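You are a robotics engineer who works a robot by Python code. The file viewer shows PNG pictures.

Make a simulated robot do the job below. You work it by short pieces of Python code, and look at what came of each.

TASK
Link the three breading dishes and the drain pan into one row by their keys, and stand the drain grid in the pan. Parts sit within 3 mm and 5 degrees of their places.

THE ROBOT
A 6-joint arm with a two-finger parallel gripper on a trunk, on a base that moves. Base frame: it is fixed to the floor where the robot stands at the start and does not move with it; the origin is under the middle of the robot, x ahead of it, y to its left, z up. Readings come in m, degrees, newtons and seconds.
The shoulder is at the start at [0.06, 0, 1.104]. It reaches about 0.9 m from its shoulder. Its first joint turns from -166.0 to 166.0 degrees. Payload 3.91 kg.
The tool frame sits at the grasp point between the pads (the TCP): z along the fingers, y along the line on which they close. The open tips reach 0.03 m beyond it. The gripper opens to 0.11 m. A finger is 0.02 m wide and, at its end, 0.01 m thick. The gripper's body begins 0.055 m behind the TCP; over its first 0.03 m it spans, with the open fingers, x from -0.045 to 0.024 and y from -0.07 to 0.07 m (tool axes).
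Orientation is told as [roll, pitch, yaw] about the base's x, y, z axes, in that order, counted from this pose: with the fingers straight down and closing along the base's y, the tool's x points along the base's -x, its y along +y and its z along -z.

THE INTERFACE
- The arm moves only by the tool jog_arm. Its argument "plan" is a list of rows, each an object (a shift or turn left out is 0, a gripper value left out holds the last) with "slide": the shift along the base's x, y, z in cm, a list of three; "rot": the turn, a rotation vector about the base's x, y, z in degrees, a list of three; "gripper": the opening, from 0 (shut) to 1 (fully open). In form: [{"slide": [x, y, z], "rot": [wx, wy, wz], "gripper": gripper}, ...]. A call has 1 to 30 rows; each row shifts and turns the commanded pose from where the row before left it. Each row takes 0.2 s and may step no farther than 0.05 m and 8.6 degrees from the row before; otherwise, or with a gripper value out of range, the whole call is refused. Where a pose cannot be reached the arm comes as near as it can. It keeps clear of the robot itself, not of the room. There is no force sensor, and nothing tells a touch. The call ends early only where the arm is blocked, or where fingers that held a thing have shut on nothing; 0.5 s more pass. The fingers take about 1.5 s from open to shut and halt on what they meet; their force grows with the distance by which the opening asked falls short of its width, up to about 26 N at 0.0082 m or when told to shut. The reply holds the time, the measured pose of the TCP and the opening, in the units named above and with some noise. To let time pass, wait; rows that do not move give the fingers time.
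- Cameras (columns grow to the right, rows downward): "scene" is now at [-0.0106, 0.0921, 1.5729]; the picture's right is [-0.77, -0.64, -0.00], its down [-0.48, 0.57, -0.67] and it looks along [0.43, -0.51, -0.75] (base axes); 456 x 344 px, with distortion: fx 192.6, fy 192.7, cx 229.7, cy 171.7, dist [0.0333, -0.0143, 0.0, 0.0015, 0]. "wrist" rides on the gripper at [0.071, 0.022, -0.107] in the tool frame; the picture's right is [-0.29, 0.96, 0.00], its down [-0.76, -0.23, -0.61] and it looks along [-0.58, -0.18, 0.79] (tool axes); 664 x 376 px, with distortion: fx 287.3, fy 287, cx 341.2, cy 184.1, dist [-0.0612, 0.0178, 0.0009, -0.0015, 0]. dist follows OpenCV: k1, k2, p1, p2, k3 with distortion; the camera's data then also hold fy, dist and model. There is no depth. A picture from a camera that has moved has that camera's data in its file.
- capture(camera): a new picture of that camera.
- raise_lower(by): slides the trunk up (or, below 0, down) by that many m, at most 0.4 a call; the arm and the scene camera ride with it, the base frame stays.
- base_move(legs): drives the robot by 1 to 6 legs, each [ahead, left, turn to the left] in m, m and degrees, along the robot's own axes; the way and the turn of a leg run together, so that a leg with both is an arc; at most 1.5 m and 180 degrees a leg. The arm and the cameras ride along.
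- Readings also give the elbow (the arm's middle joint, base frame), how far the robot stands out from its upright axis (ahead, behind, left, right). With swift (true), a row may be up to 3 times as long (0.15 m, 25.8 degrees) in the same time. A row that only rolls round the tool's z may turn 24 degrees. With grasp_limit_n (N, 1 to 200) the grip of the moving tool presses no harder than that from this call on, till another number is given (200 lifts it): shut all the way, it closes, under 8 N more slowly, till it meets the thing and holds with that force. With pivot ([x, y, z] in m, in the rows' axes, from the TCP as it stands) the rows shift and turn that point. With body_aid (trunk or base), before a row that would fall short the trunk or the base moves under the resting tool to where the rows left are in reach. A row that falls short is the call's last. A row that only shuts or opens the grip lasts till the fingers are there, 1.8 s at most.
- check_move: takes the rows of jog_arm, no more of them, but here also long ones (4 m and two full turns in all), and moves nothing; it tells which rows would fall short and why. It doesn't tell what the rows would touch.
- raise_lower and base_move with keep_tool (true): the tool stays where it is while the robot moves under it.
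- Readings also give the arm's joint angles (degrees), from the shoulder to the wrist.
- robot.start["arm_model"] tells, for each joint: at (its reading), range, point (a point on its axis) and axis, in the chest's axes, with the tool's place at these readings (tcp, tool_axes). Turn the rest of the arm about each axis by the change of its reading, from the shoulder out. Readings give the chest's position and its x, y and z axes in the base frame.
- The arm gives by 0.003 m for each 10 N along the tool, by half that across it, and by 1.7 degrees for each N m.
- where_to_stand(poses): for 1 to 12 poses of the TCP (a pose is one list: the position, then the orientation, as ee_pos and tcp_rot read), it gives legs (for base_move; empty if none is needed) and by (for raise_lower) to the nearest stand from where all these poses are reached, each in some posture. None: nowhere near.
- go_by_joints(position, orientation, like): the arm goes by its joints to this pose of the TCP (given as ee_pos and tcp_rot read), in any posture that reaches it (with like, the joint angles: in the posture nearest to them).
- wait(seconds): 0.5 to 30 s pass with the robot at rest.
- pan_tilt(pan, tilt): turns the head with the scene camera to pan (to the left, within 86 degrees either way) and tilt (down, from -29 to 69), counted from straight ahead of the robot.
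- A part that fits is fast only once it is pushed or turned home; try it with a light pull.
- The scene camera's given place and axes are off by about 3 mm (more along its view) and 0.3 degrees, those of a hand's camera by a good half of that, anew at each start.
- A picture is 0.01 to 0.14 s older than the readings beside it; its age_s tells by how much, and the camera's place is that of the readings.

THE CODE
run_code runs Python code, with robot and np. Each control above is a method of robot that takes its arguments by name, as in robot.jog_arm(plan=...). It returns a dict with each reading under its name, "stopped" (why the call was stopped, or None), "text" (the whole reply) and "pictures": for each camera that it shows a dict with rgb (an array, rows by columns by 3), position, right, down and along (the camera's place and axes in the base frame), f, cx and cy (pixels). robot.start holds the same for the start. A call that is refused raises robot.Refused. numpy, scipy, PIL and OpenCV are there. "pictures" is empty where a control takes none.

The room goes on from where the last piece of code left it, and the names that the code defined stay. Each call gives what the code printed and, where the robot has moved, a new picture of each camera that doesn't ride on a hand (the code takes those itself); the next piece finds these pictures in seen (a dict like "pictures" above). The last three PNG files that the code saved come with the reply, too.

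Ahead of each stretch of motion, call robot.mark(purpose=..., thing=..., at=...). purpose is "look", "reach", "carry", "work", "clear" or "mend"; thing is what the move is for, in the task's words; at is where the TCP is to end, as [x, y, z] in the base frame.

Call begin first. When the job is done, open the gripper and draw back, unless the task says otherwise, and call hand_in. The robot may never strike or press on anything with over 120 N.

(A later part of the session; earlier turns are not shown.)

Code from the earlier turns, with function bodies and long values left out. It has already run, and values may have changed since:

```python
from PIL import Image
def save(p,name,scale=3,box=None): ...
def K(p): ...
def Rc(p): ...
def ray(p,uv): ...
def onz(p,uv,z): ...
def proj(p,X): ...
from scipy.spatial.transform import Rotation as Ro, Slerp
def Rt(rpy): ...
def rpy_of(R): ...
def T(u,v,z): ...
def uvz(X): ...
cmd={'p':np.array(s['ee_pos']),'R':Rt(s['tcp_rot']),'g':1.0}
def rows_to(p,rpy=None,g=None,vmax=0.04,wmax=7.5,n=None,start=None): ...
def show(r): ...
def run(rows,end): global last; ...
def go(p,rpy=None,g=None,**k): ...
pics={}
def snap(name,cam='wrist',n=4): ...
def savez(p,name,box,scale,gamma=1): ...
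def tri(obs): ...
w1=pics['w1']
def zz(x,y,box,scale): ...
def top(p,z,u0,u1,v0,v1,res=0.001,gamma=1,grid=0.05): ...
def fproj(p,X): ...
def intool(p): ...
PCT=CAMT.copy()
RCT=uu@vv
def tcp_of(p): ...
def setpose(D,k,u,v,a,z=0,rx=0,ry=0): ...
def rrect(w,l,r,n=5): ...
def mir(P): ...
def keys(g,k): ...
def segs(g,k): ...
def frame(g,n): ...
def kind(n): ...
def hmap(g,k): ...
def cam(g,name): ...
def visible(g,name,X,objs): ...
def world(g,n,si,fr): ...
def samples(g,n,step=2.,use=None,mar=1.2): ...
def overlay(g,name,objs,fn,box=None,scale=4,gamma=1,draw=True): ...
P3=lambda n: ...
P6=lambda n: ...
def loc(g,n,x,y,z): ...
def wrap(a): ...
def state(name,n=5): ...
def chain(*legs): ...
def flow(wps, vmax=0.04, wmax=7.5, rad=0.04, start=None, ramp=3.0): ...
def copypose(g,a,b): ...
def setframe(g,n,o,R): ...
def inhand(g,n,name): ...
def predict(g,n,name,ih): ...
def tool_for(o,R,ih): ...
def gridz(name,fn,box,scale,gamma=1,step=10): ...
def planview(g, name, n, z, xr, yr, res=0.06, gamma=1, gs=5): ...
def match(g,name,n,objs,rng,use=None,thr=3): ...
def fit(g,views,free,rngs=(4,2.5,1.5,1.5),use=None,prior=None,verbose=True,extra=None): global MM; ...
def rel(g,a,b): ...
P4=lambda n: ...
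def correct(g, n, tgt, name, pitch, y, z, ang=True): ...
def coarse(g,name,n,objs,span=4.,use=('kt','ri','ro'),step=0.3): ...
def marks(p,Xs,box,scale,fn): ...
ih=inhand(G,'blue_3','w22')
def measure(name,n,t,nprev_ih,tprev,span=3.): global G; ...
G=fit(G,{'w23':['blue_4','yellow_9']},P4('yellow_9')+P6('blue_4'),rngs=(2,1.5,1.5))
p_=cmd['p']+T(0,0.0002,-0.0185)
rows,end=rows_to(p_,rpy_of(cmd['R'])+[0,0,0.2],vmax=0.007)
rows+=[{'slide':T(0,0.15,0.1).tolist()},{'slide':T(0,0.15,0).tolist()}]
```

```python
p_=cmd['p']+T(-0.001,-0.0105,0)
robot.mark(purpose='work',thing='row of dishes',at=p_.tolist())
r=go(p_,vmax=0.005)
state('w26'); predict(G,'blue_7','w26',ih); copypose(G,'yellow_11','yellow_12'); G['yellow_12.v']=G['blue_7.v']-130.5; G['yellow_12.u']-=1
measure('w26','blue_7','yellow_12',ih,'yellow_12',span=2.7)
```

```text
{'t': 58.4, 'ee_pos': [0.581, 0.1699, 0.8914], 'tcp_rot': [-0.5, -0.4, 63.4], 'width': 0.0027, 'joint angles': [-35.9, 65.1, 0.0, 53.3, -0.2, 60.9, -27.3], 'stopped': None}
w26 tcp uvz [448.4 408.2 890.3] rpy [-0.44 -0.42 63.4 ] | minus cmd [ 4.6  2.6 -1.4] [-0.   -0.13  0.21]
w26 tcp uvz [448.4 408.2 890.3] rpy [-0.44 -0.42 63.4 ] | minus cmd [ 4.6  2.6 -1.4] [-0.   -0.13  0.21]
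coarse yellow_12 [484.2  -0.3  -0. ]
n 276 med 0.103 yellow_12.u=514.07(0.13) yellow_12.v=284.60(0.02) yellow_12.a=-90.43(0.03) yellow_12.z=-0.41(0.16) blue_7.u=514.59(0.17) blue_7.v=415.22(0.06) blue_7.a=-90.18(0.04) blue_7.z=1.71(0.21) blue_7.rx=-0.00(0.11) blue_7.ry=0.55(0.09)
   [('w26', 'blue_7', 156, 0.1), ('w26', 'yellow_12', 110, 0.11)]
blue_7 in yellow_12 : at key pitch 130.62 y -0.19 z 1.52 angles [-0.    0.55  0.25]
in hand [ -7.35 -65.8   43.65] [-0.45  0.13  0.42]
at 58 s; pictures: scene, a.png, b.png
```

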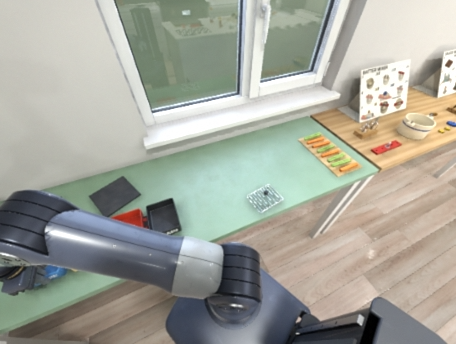

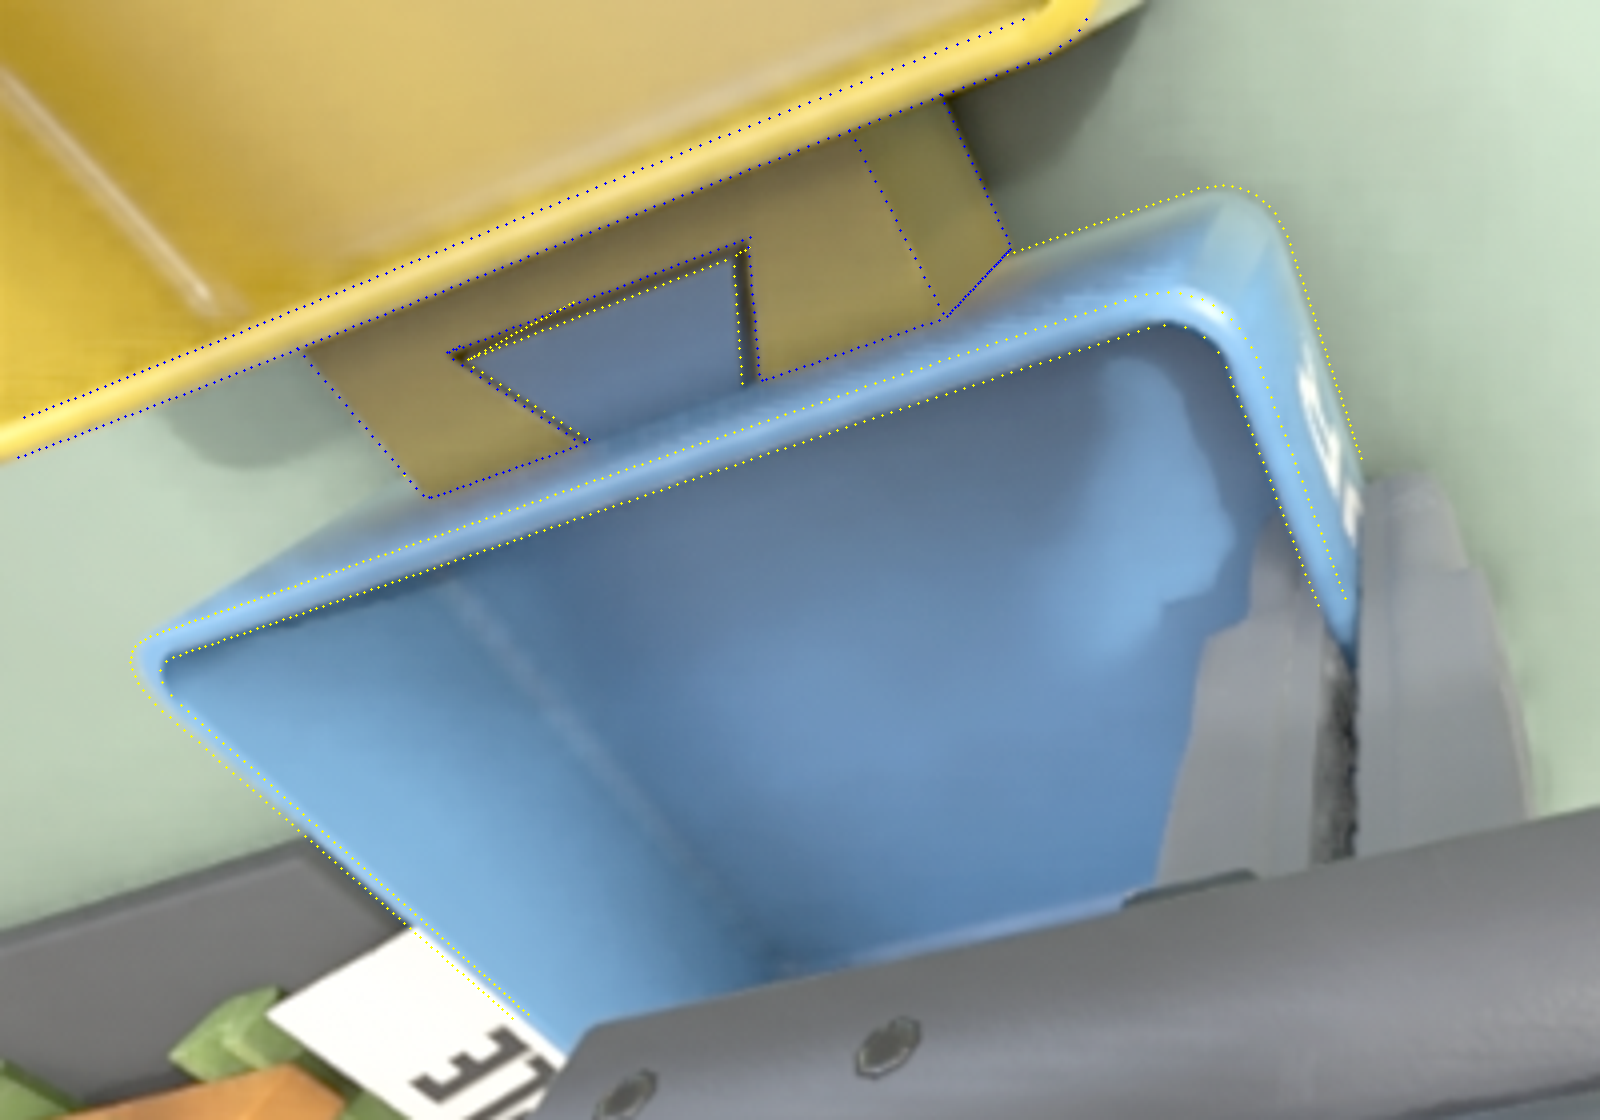

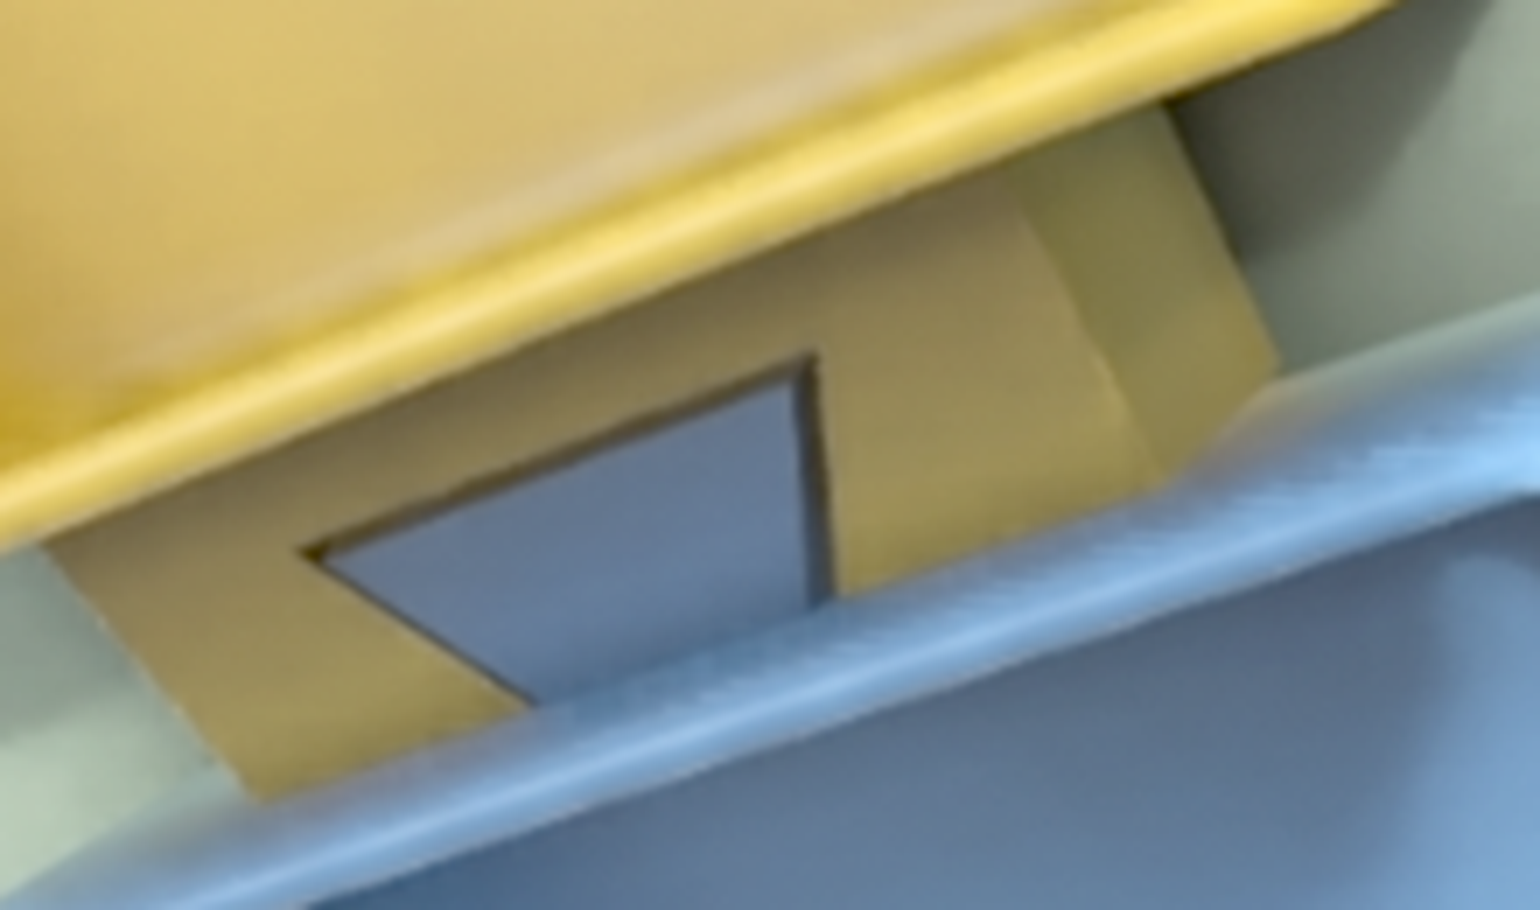

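```python
p_=cmd['p']+T(0,0.002,0)
robot.mark(purpose='clear',thing='blue breading dish',at=(p_+[0,0,0.085]).tolist())
r=run([{'slide':T(0,0.2,0).tolist()},{'gripper':0.25}],dict(cmd,p=p_,g=0.25))
measure('w27','blue_8','yellow_13',ih,'yellow_12',span=2.7)
savez(pics['w12'],'b.png',(0,150,170,300),7)
GT=dict(G,cy=-0.6,cx=0.2)
c1,c12=cam(GT,'w1'),cam(GT,'w12')
for nm,a,b in (('knob top',zz(490,283,(105,0),8),zz(86,683,(0,0),2.5)),('corner +u+v',zz(1150,325,(105,0),8),zz(68,427,(0,0),2.5)),('corner -u-v',zz(80,100,(105,0),8),zz(258,705,(0,0),2.5))):
    X,e=tri([(c1,a),(c12,b)]); print(nm,uvz(X),e)
print(uvz(onz(c1,[zz(1150,325,(105,0),8),zz(565,665,(105,0),8),zz(80,100,(105,0),8)],X[2])))
```

```text
{'t': 59.2, 'ee_pos': [0.5818, 0.1688, 0.8907], 'tcp_rot': [-0.3, 0.2, 62.8], 'width': 0.0277, 'joint angles': [-35.9, 65.6, 0.0, 52.6, -0.3, 61.7, -26.8], 'stopped': None}
w27 tcp uvz [448.8 406.1 889.3] rpy [-0.31  0.23 62.91] | minus cmd [ 5.1 -1.5 -2.3] [-0.52  0.28 -0.28]
coarse yellow_13 [443.7  -0.3  -0.9]
n 264 med 0.1 yellow_13.u=513.66(0.13) yellow_13.v=283.88(0.02) yellow_13.a=-90.38(0.02) yellow_13.z=-0.27(0.17) blue_8.u=514.24(0.18) blue_8.v=411.60(0.12) blue_8.a=-90.30(0.04) blue_8.z=0.61(0.22) blue_8.rx=-0.18(0.12) blue_8.ry=-0.16(0.13)
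   [('w27', 'blue_8', 141, 0.12), ('w27', 'yellow_13', 113, 0.11)]
blue_8 in yellow_13 : at key pitch 127.72 y -0.18 z 1.05 angles [-0.18 -0.16  0.08]
in hand [ -6.9  -65.04  43.56] [-0.49  0.07  0.79]
knob top [ 0.4389 -0.401   0.9075] [array([-0.4,  0.2]), array([-0.2, -0.5])]
corner +u+v [ 0.4771 -0.3306  0.8661] [array([-0.8,  0.2]), array([-0.7, -1.2])]
corner -u-v [ 0.4002 -0.4709  0.8627] [array([-0.8,  0.4]), array([-0.3, -0.8])]
[[ 0.4776 -0.3306  0.8627]
 [ 0.4966 -0.4531  0.8627]
 [ 0.4002 -0.4697  0.8627]]
at 59 s; pictures: scene, a.png, b.png
```

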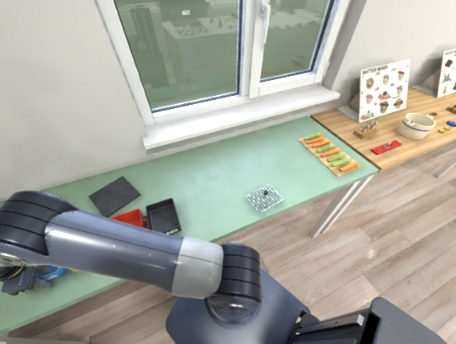

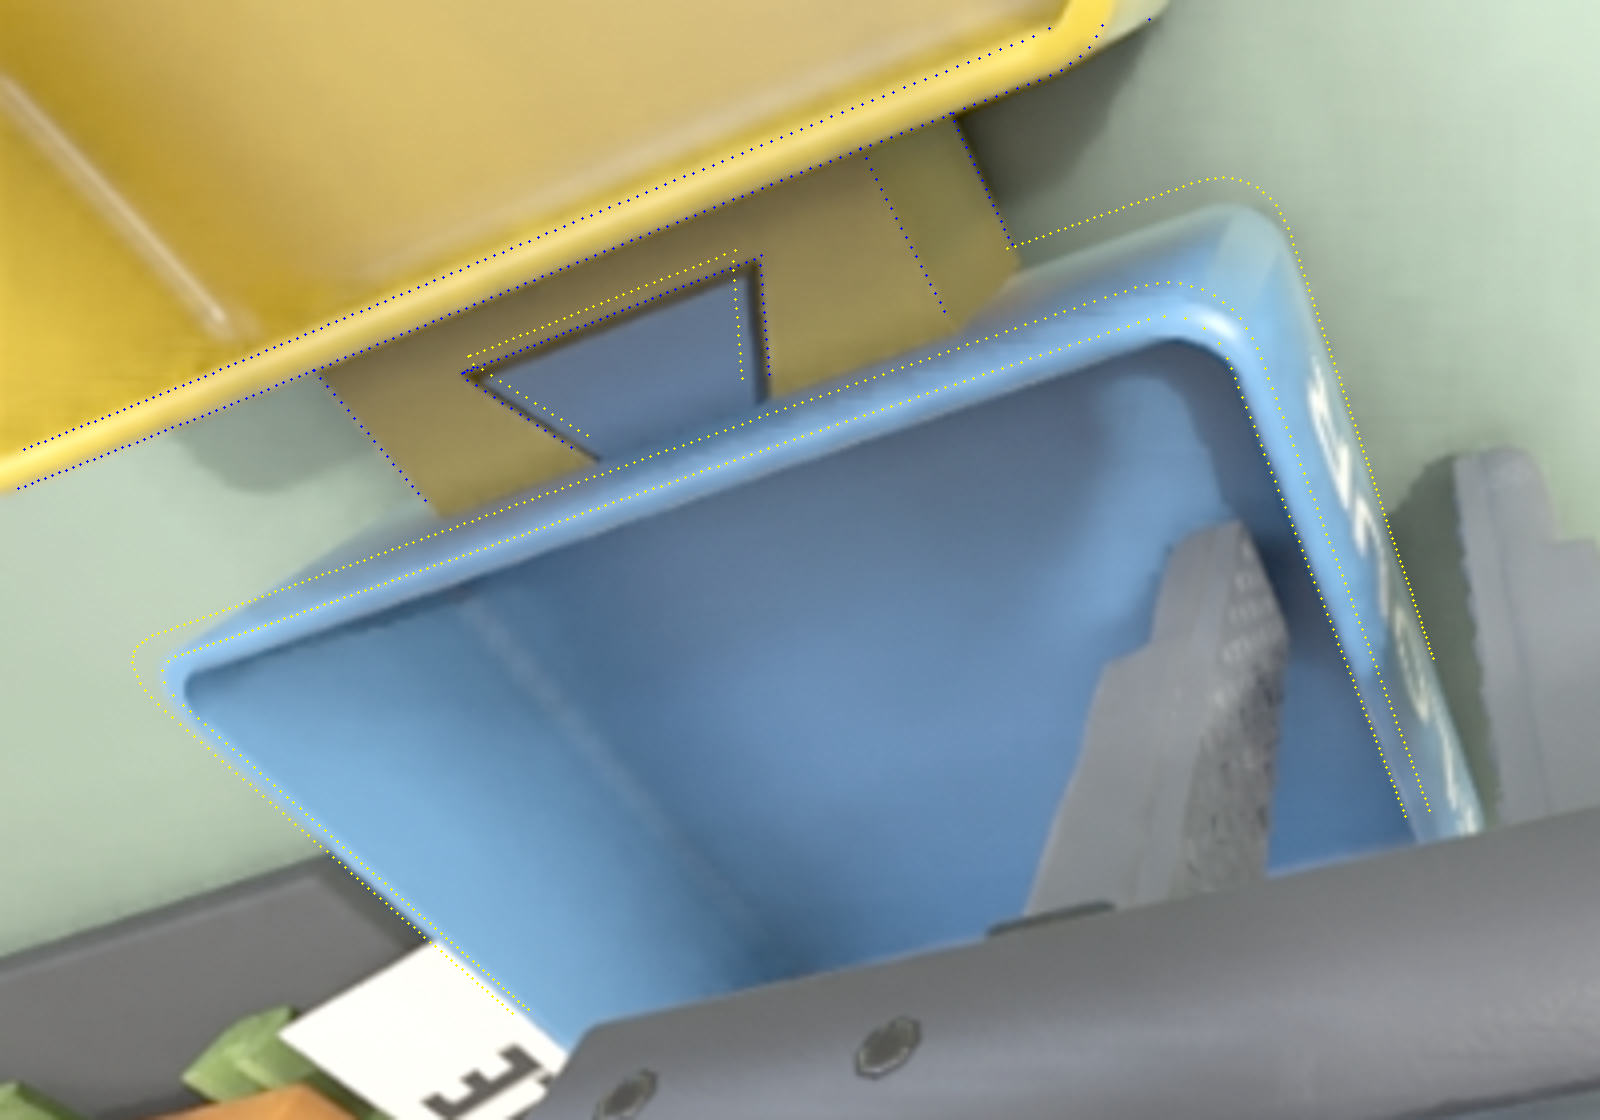

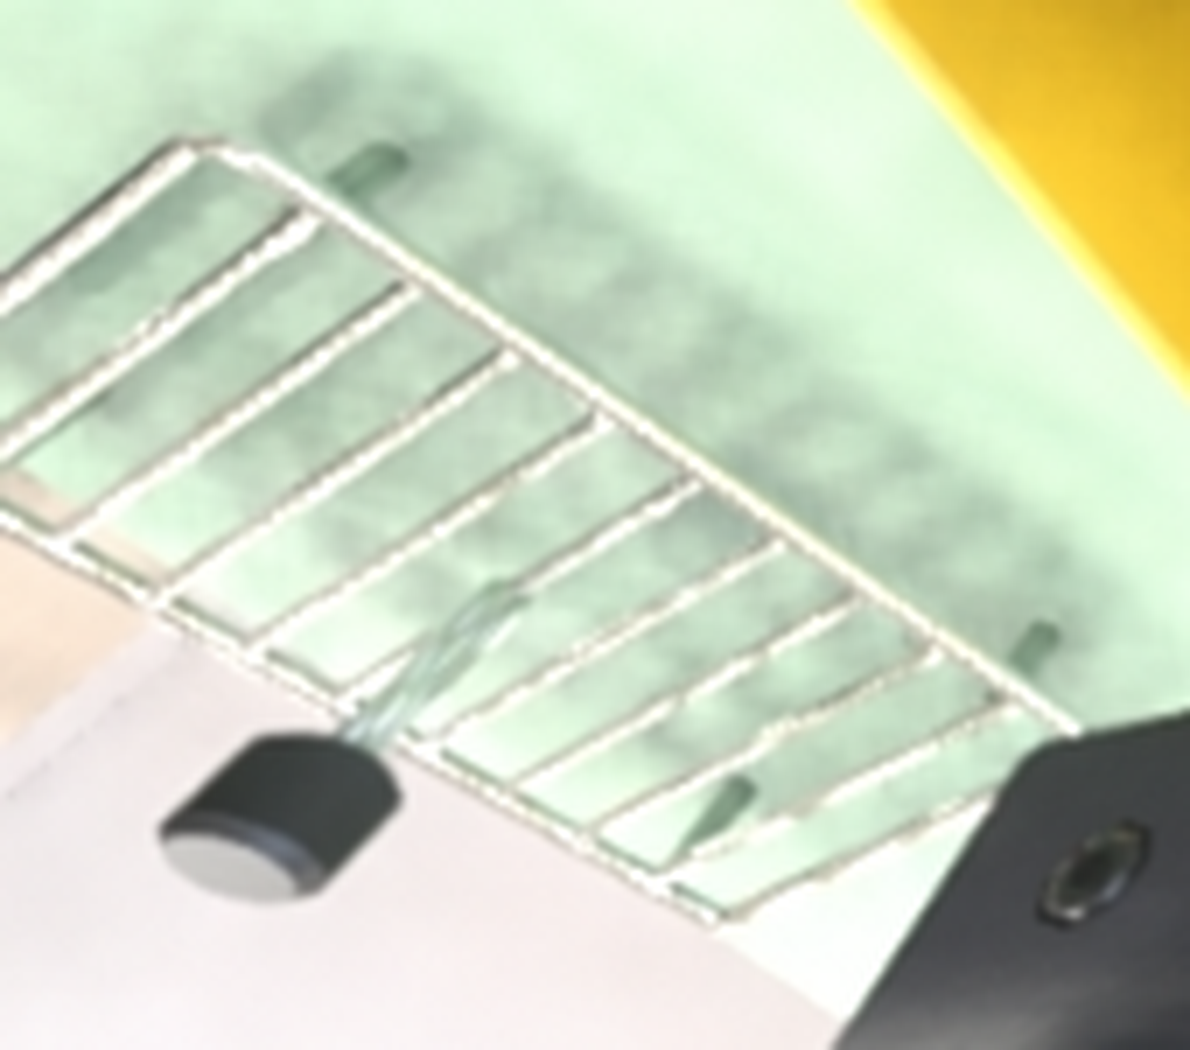

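```python
for n_,u_,v_,a_ in (('pan_r',511.3,23.5,-90.3),('red_r',512,153.8,-90.5),('yellow_r',513.5,284.2,-90.4),('blue_r',514.3,414.6,-90.3)): setpose(G,n_,u_,v_,a_,0.8)
ROW=['pan_r','red_r','yellow_r','blue_r']
def fake(name,p_,rpy,width):
    q={k:v for k,v in w1.items() if k!='spl'}; R=Rt(rpy); q['position']=p_+R@PCT; q['right'],q['down'],q['along']=(R@RCT).T; q['width']=width; pics[name]=q
for (u_,v_,z_,ps) in ((450,280,1000,20),(450,280,1030,20),(450,280,1030,10),(450,320,1030,30),(460,250,1020,10),(450,340,1040,25),(460,300,1040,15)):
    fake('wx',T(u_,v_,z_)/1000,[0,0,ps-26],0.03); out=[]
    for n_ in ROW:
        si,fr,tg=samples(G,n_,step=5,use=('ro',)); out.append(visible(G,'wx',world(G,n_,si,fr),[])[0].mean().round(2))
    print(u_,v_,z_,ps,out)
```

```text
450 280 1000 20 [np.float64(0.69), np.float64(0.89), np.float64(0.44), np.float64(0.5)]
450 280 1030 20 [np.float64(0.83), np.float64(0.89), np.float64(0.55), np.float64(0.55)]
450 280 1030 10 [np.float64(1.0), np.float64(0.77), np.float64(0.56), np.float64(0.71)]
450 320 1030 30 [np.float64(0.41), np.float64(1.0), np.float64(0.86), np.float64(0.57)]
460 250 1020 10 [np.float64(1.0), np.float64(0.69), np.float64(0.84), np.float64(0.7)]
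450 340 1040 25 [np.float64(0.47), np.float64(1.0), np.float64(0.85), np.float64(0.78)]
460 300 1040 15 [np.float64(0.84), np.float64(0.96), np.float64(0.61), np.float64(0.63)]
at 59 s; pictures: none, as the robot has not moved
```

```python
kp=T(0.439,-0.401,0.908)
robot.mark(purpose='reach',thing='drain grid',at=kp.tolist())
rows,end=flow([(cmd['p']+[0,0,0.085],None,None),(T(0.451,0.23,1.02),[0,0,9.2-26],0.3)],wmax=8.2)
r=run(rows,end)
state('w28'); 
for n_ in ROW: G[n_+'.u']+=2.2; G[n_+'.v']+=1.9
overlay(G,'w28',ROW,'b.png',None,2.5,0.7)
save(pics['w28'],'a.png',2.5)
```

```text
{'t': 62.4, 'ee_pos': [0.5088, 0.0068, 1.0193], 'tcp_rot': [-0.2, 0.4, -16.8], 'width': 0.0336, 'joint angles': [-24.5, 34.7, 0.0, 85.5, 0.2, 60.2, 41.2], 'stopped': None}
w28 tcp uvz [ 454.5  230.1 1020.4] rpy [ -0.19   0.42 -16.79] | minus cmd [3.5 0.1 0.4] [-0.06  0.46  0.01]
at 62 s; pictures: scene, b.png, a.png
```

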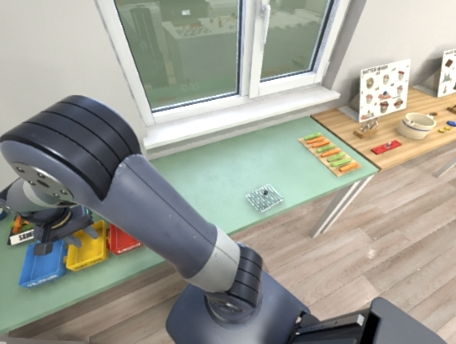

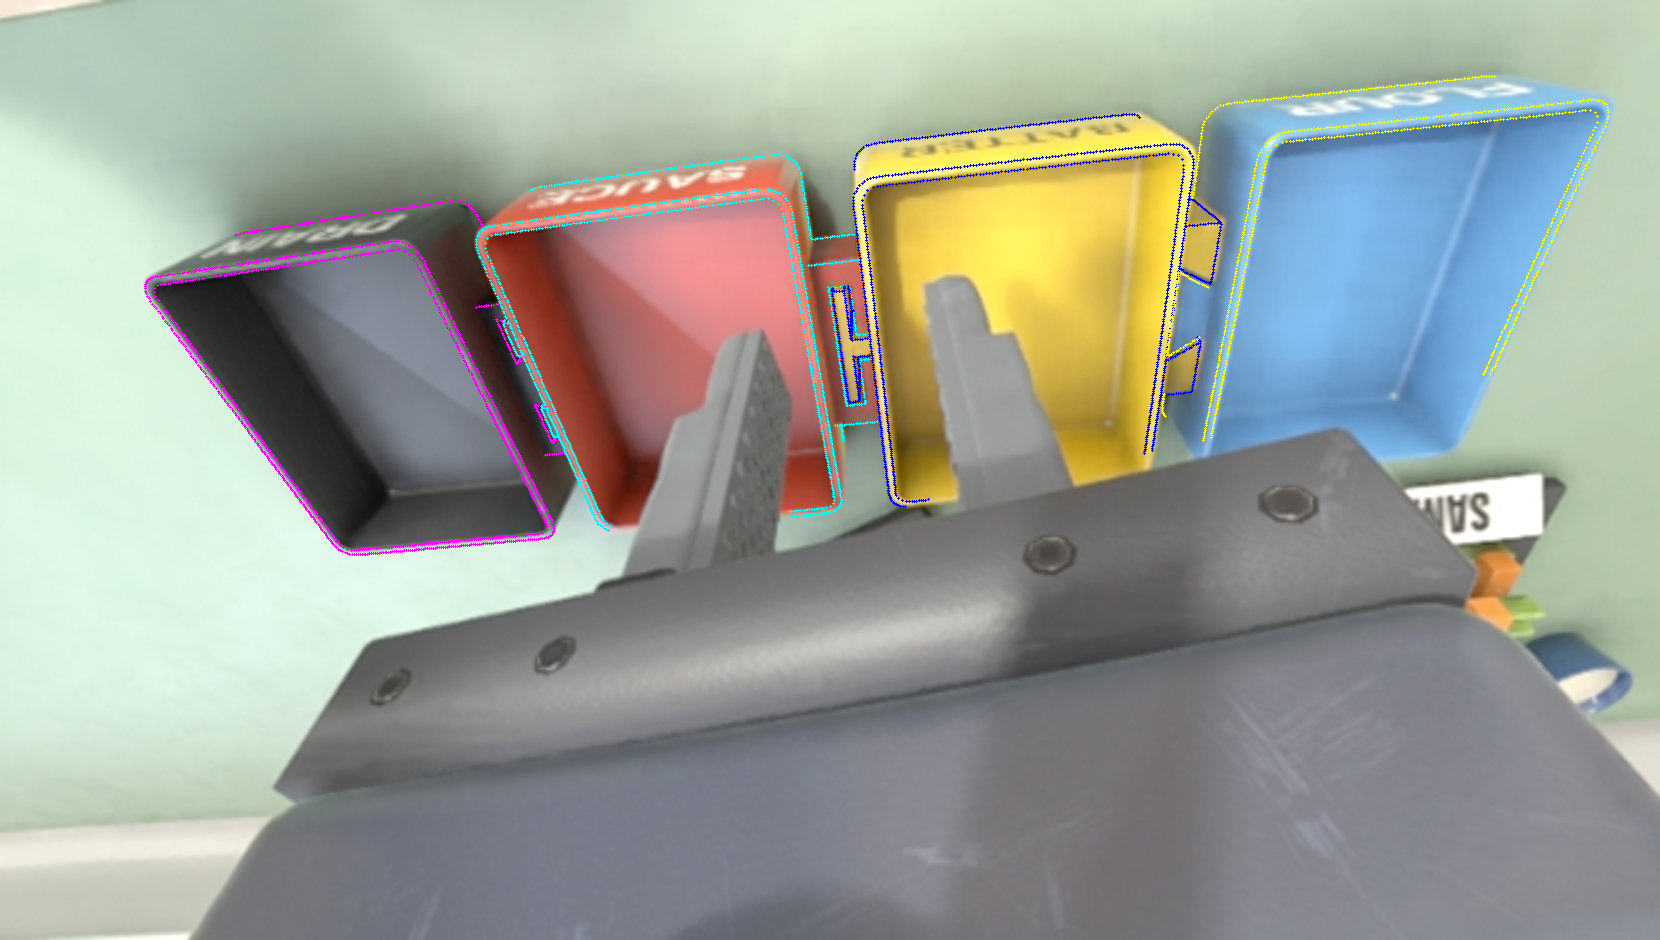

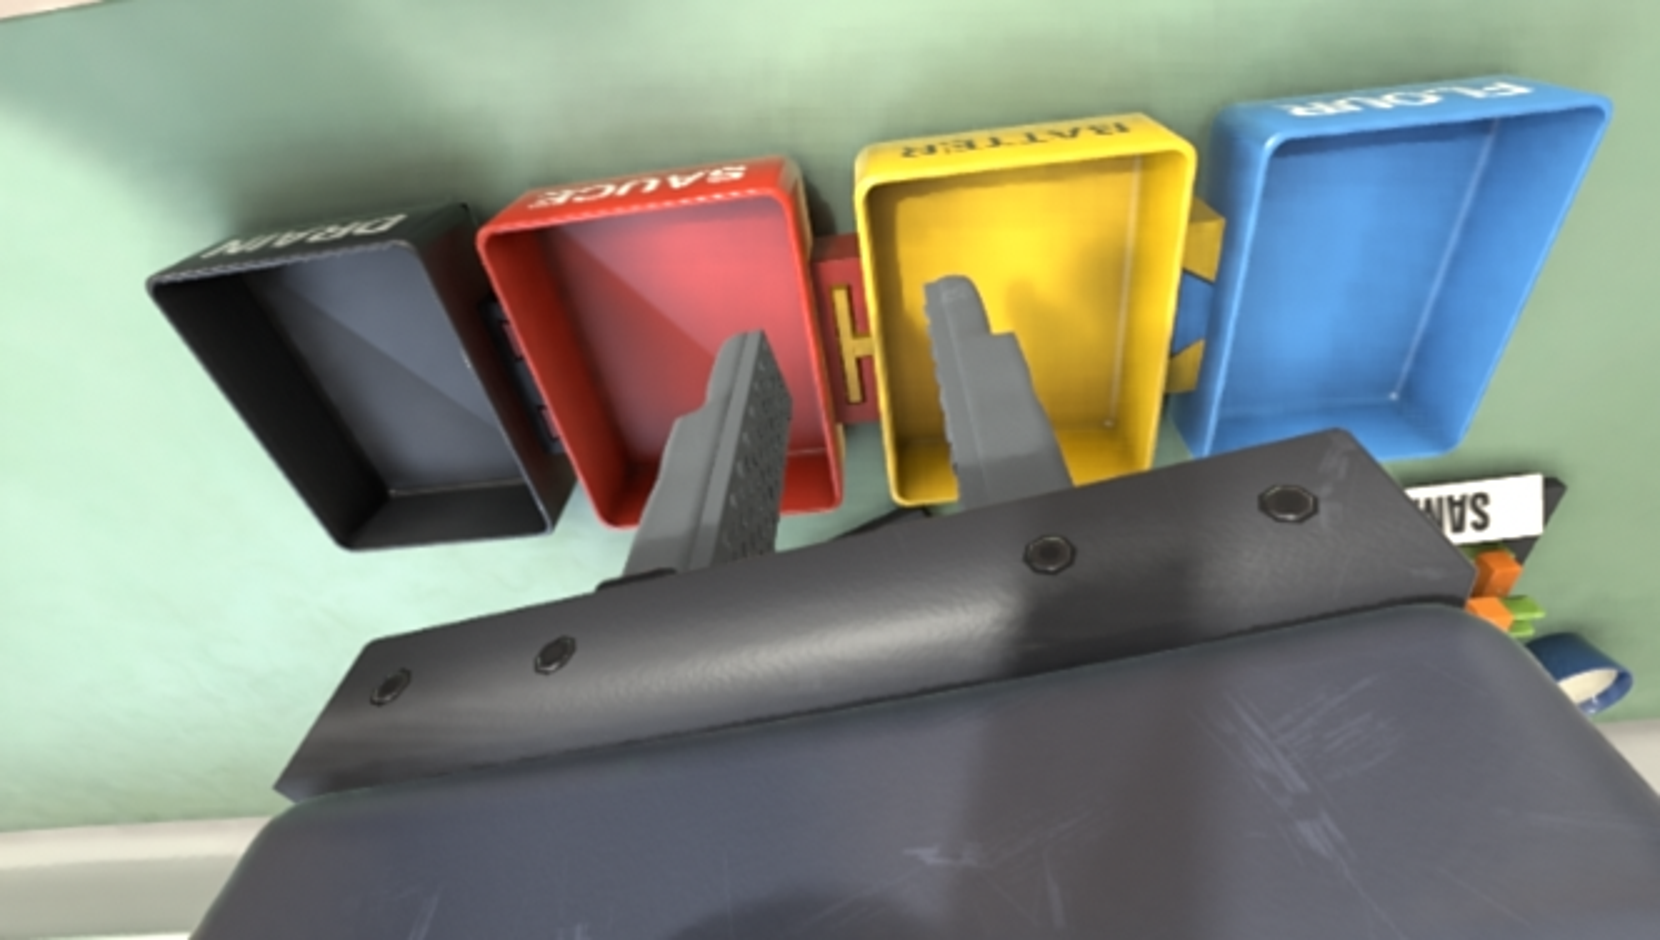

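```python
G=fit(G,{'w28':ROW},sum([P3(n) for n in ROW],[]),rngs=(2,1.5,1.5))
for a_,b_ in zip(ROW[1:],ROW[:-1]): rel(G,a_,b_)
o,R=frame(G,'pan_r'); print([((frame(G,n_)[0]-o)@R*1000).round(1) for n_ in ROW])
BIAS=T(0.0035,0.001,-0.0008)
rows,end=flow([(kp-BIAS+T(0,0.03,0.075),[0,0,9.2-26],0.42),(kp-BIAS+[0,0,0.045],None,None)],vmax=0.045)
print(len(rows),robot.check_move(plan=rows)['text'])
r=run(rows,end)
state('w29'); snap('s29','scene',8)
save(pics['w29'],'a.png',2.5)
```

```text
n 480 med 0.105 pan_r.u=512.39(0.07) pan_r.v=25.88(0.05) pan_r.a=-90.14(0.07) red_r.u=513.53(0.05) red_r.v=155.95(0.10) red_r.a=-90.49(0.06) yellow_r.u=514.81(0.04) yellow_r.v=286.90(0.10) yellow_r.a=-90.46(0.06) blue_r.u=515.69(0.07) blue_r.v=418.36(0.05) blue_r.a=-90.13(0.08)
   [('w28', 'pan_r', 129, 0.1), ('w28', 'red_r', 127, 0.2), ('w28', 'yellow_r', 107, 0.21), ('w28', 'blue_r', 105, 0.1)]
red_r in pan_r : at key pitch 130.08 y 0.45 z 0.00 angles [ 0.    0.   -0.35]
yellow_r in red_r : at key pitch 130.95 y 0.20 z 0.00 angles [0.   0.   0.03]
blue_r in yellow_r : at key pitch 131.46 y 0.18 z 0.00 angles [0.   0.   0.33]
[array([0., 0., 0.]), array([-130.1,    0.8,    0. ]), array([-261. ,    1.8,    0. ]), array([-392.5,    2.4,    0. ])]
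17 every row is in reach
{'t': 66.8, 'ee_pos': [0.2183, -0.5543, 0.9528], 'tcp_rot': [-0.1, 0.2, -16.7], 'width': 0.0456, 'joint angles': [71.1, 34.3, 0.0, 102.1, -0.4, 43.5, -54.0], 'stopped': None}
w29 tcp uvz [ 440.1 -401.6  952.1] rpy [ -0.2    0.16 -16.72] | minus cmd [ 4.6  0.4 -1.7] [-0.15  0.21  0.08]
at 67 s; pictures: scene, a.png
```

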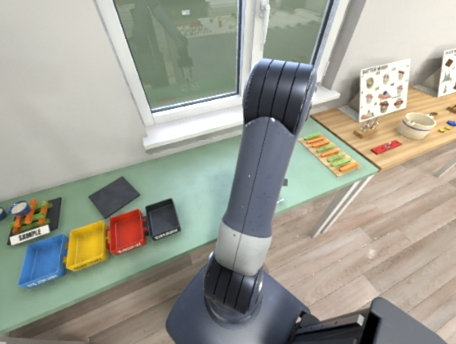

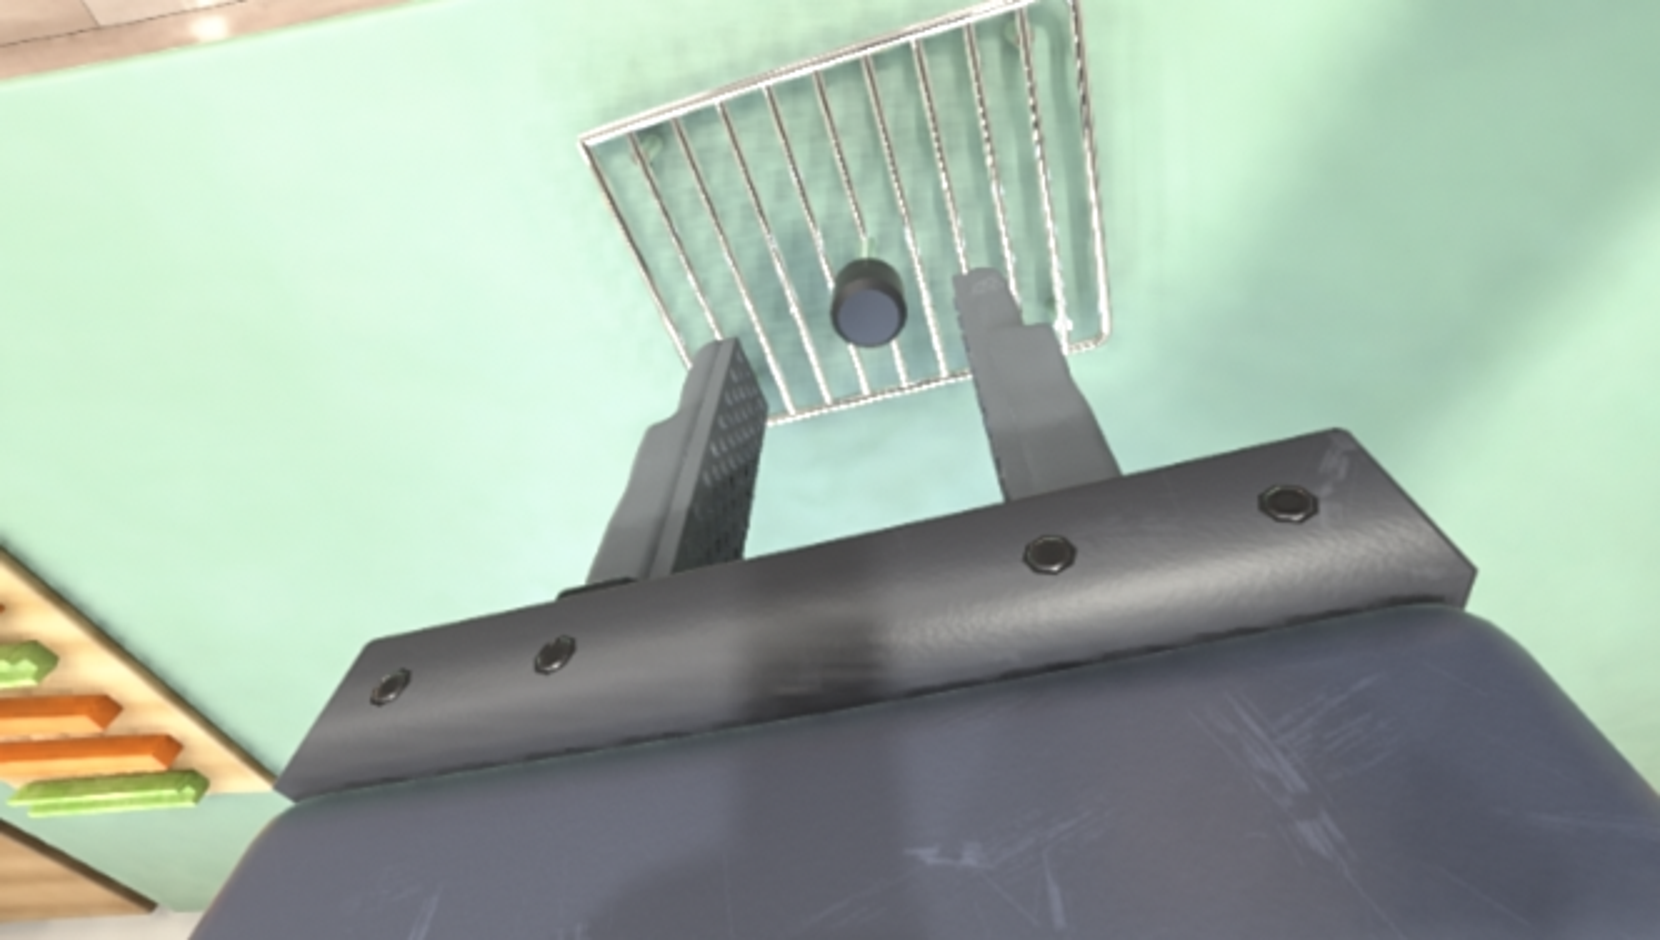

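```python
G.update(cy=-0.6,cx=0.2)
for n_ in ROW: G[n_+'.v']-=2.2; G[n_+'.u']+=0.6
G=fit(G,{'w28':ROW},sum([P3(n) for n in ROW],[]),rngs=(2,1.5))
c1,c12,c29=[cam(G,k) for k in ('w1','w12','w29')]
X,e=tri([(c1,zz(490,283,(105,0),8)),(c12,zz(232,865,(0,150),7)),(c29,zz(868,317,(0,0),2.5))]); print('knob',uvz(X),e); KN=X
X,e=tri([(c1,zz(1150,325,(105,0),8)),(c12,zz(190,148,(0,150),7)),(c29,zz(1106,343,(0,0),2.5))]); print('corner',uvz(X),e)
X,e=tri([(c1,zz(80,100,(105,0),8)),(c12,zz(725,920,(0,150),7)),(c29,zz(582,142,(0,0),2.5))]); print('corner',uvz(X),e)
print(uvz(onz(c29,zz(868,317,(0,0),2.5),KN[2])))
setpose(G,'grid',439,-401,189.2)
Image.fromarray(planview(G,'w29','grid',18.5,(-60,60),(-75,75),res=0.1,gs=10)).save('a.png')
```

```text
n 477 med 0.103 pan_r.u=513.01(0.07) pan_r.v=23.72(0.05) pan_r.a=-90.14(0.08) red_r.u=514.14(0.05) red_r.v=153.79(0.10) red_r.a=-90.48(0.06) yellow_r.u=515.42(0.04) yellow_r.v=284.81(0.11) yellow_r.a=-90.47(0.07) blue_r.u=516.31(0.07) blue_r.v=416.21(0.05) blue_r.a=-90.15(0.08)
   [('w28', 'pan_r', 129, 0.09), ('w28', 'red_r', 127, 0.19), ('w28', 'yellow_r', 107, 0.2), ('w28', 'blue_r', 102, 0.1)]
knob [ 0.4393 -0.3995  0.9088] [array([0.4, 0.4]), array([-1.6, -0.5]), array([-2.2, -0. ])]
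corner [ 0.4771 -0.3302  0.8666] [array([-0.7,  0.2]), array([-1.5, -1.4]), array([-0.8,  0.1])]
corner [ 0.4014 -0.4696  0.863 ] [array([0.7, 1.1]), array([-0.9, -0.7]), array([-2.2, -0.8])]
[[ 0.4395 -0.3983  0.9088]]
at 67 s; pictures: a.png
```

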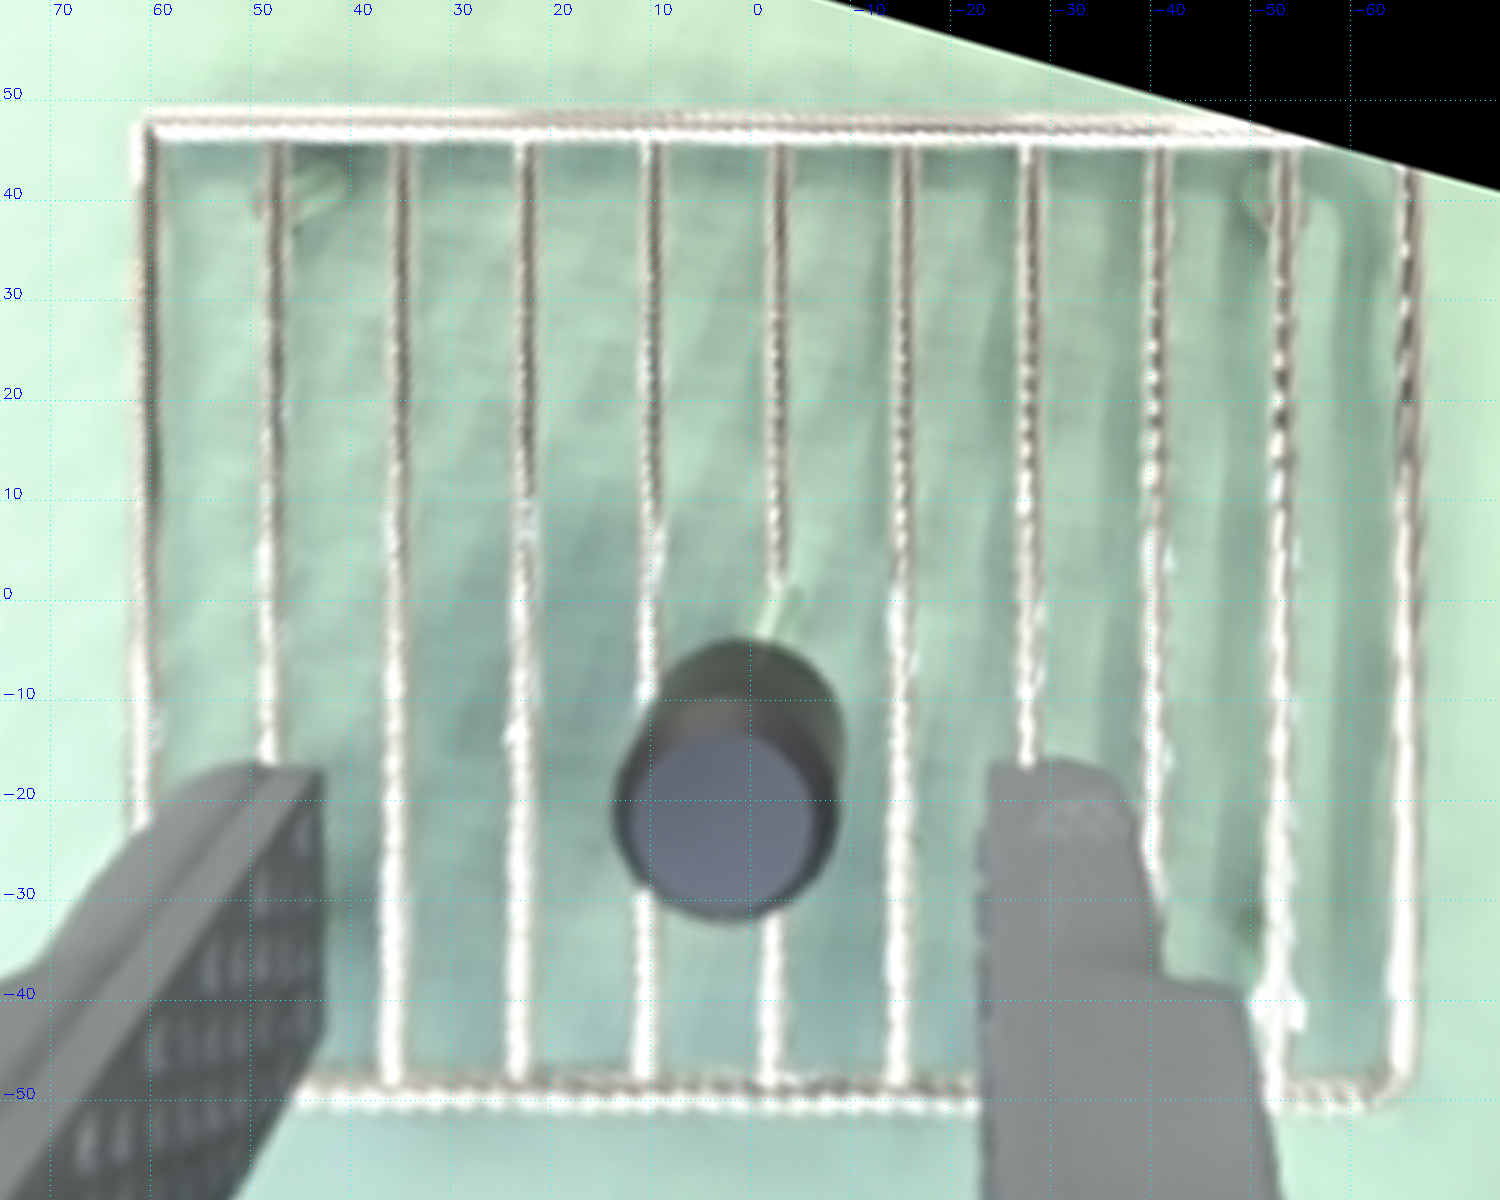

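```python
kp=T(0.4395,-0.3984,0.907)
robot.mark(purpose='reach',thing='drain grid',at=kp.tolist())
r=run(*chain(dict(p=kp-T(0.0044,0.0004,-0.0012),rpy=[0.15,-0.15,8.5-26],vmax=0.02),dict(g=0.0)))
state('w30')
setpose(G,'grid',439.5,-398.4,188.5)
save(pics['w30'],'b.png',2)
Image.fromarray(planview(G,'w30','grid',20,(-60,60),(-75,75),res=0.1,gs=10)).save('a.png')
```

```text
{'t': 68.7, 'ee_pos': [0.2207, -0.5513, 0.9059], 'tcp_rot': [-0.1, 0.2, -17.6], 'width': 0.0172, 'joint angles': [70.8, 40.5, 0.0, 103.2, -0.4, 36.2, -52.9], 'stopped': None}
w30 tcp uvz [ 440.3 -399.5  905.4] rpy [ -0.14   0.14 -17.69] | minus cmd [ 5.2 -0.7 -2.8] [-0.18  0.36 -0.19]
at 69 s; pictures: scene, b.png, a.png
```

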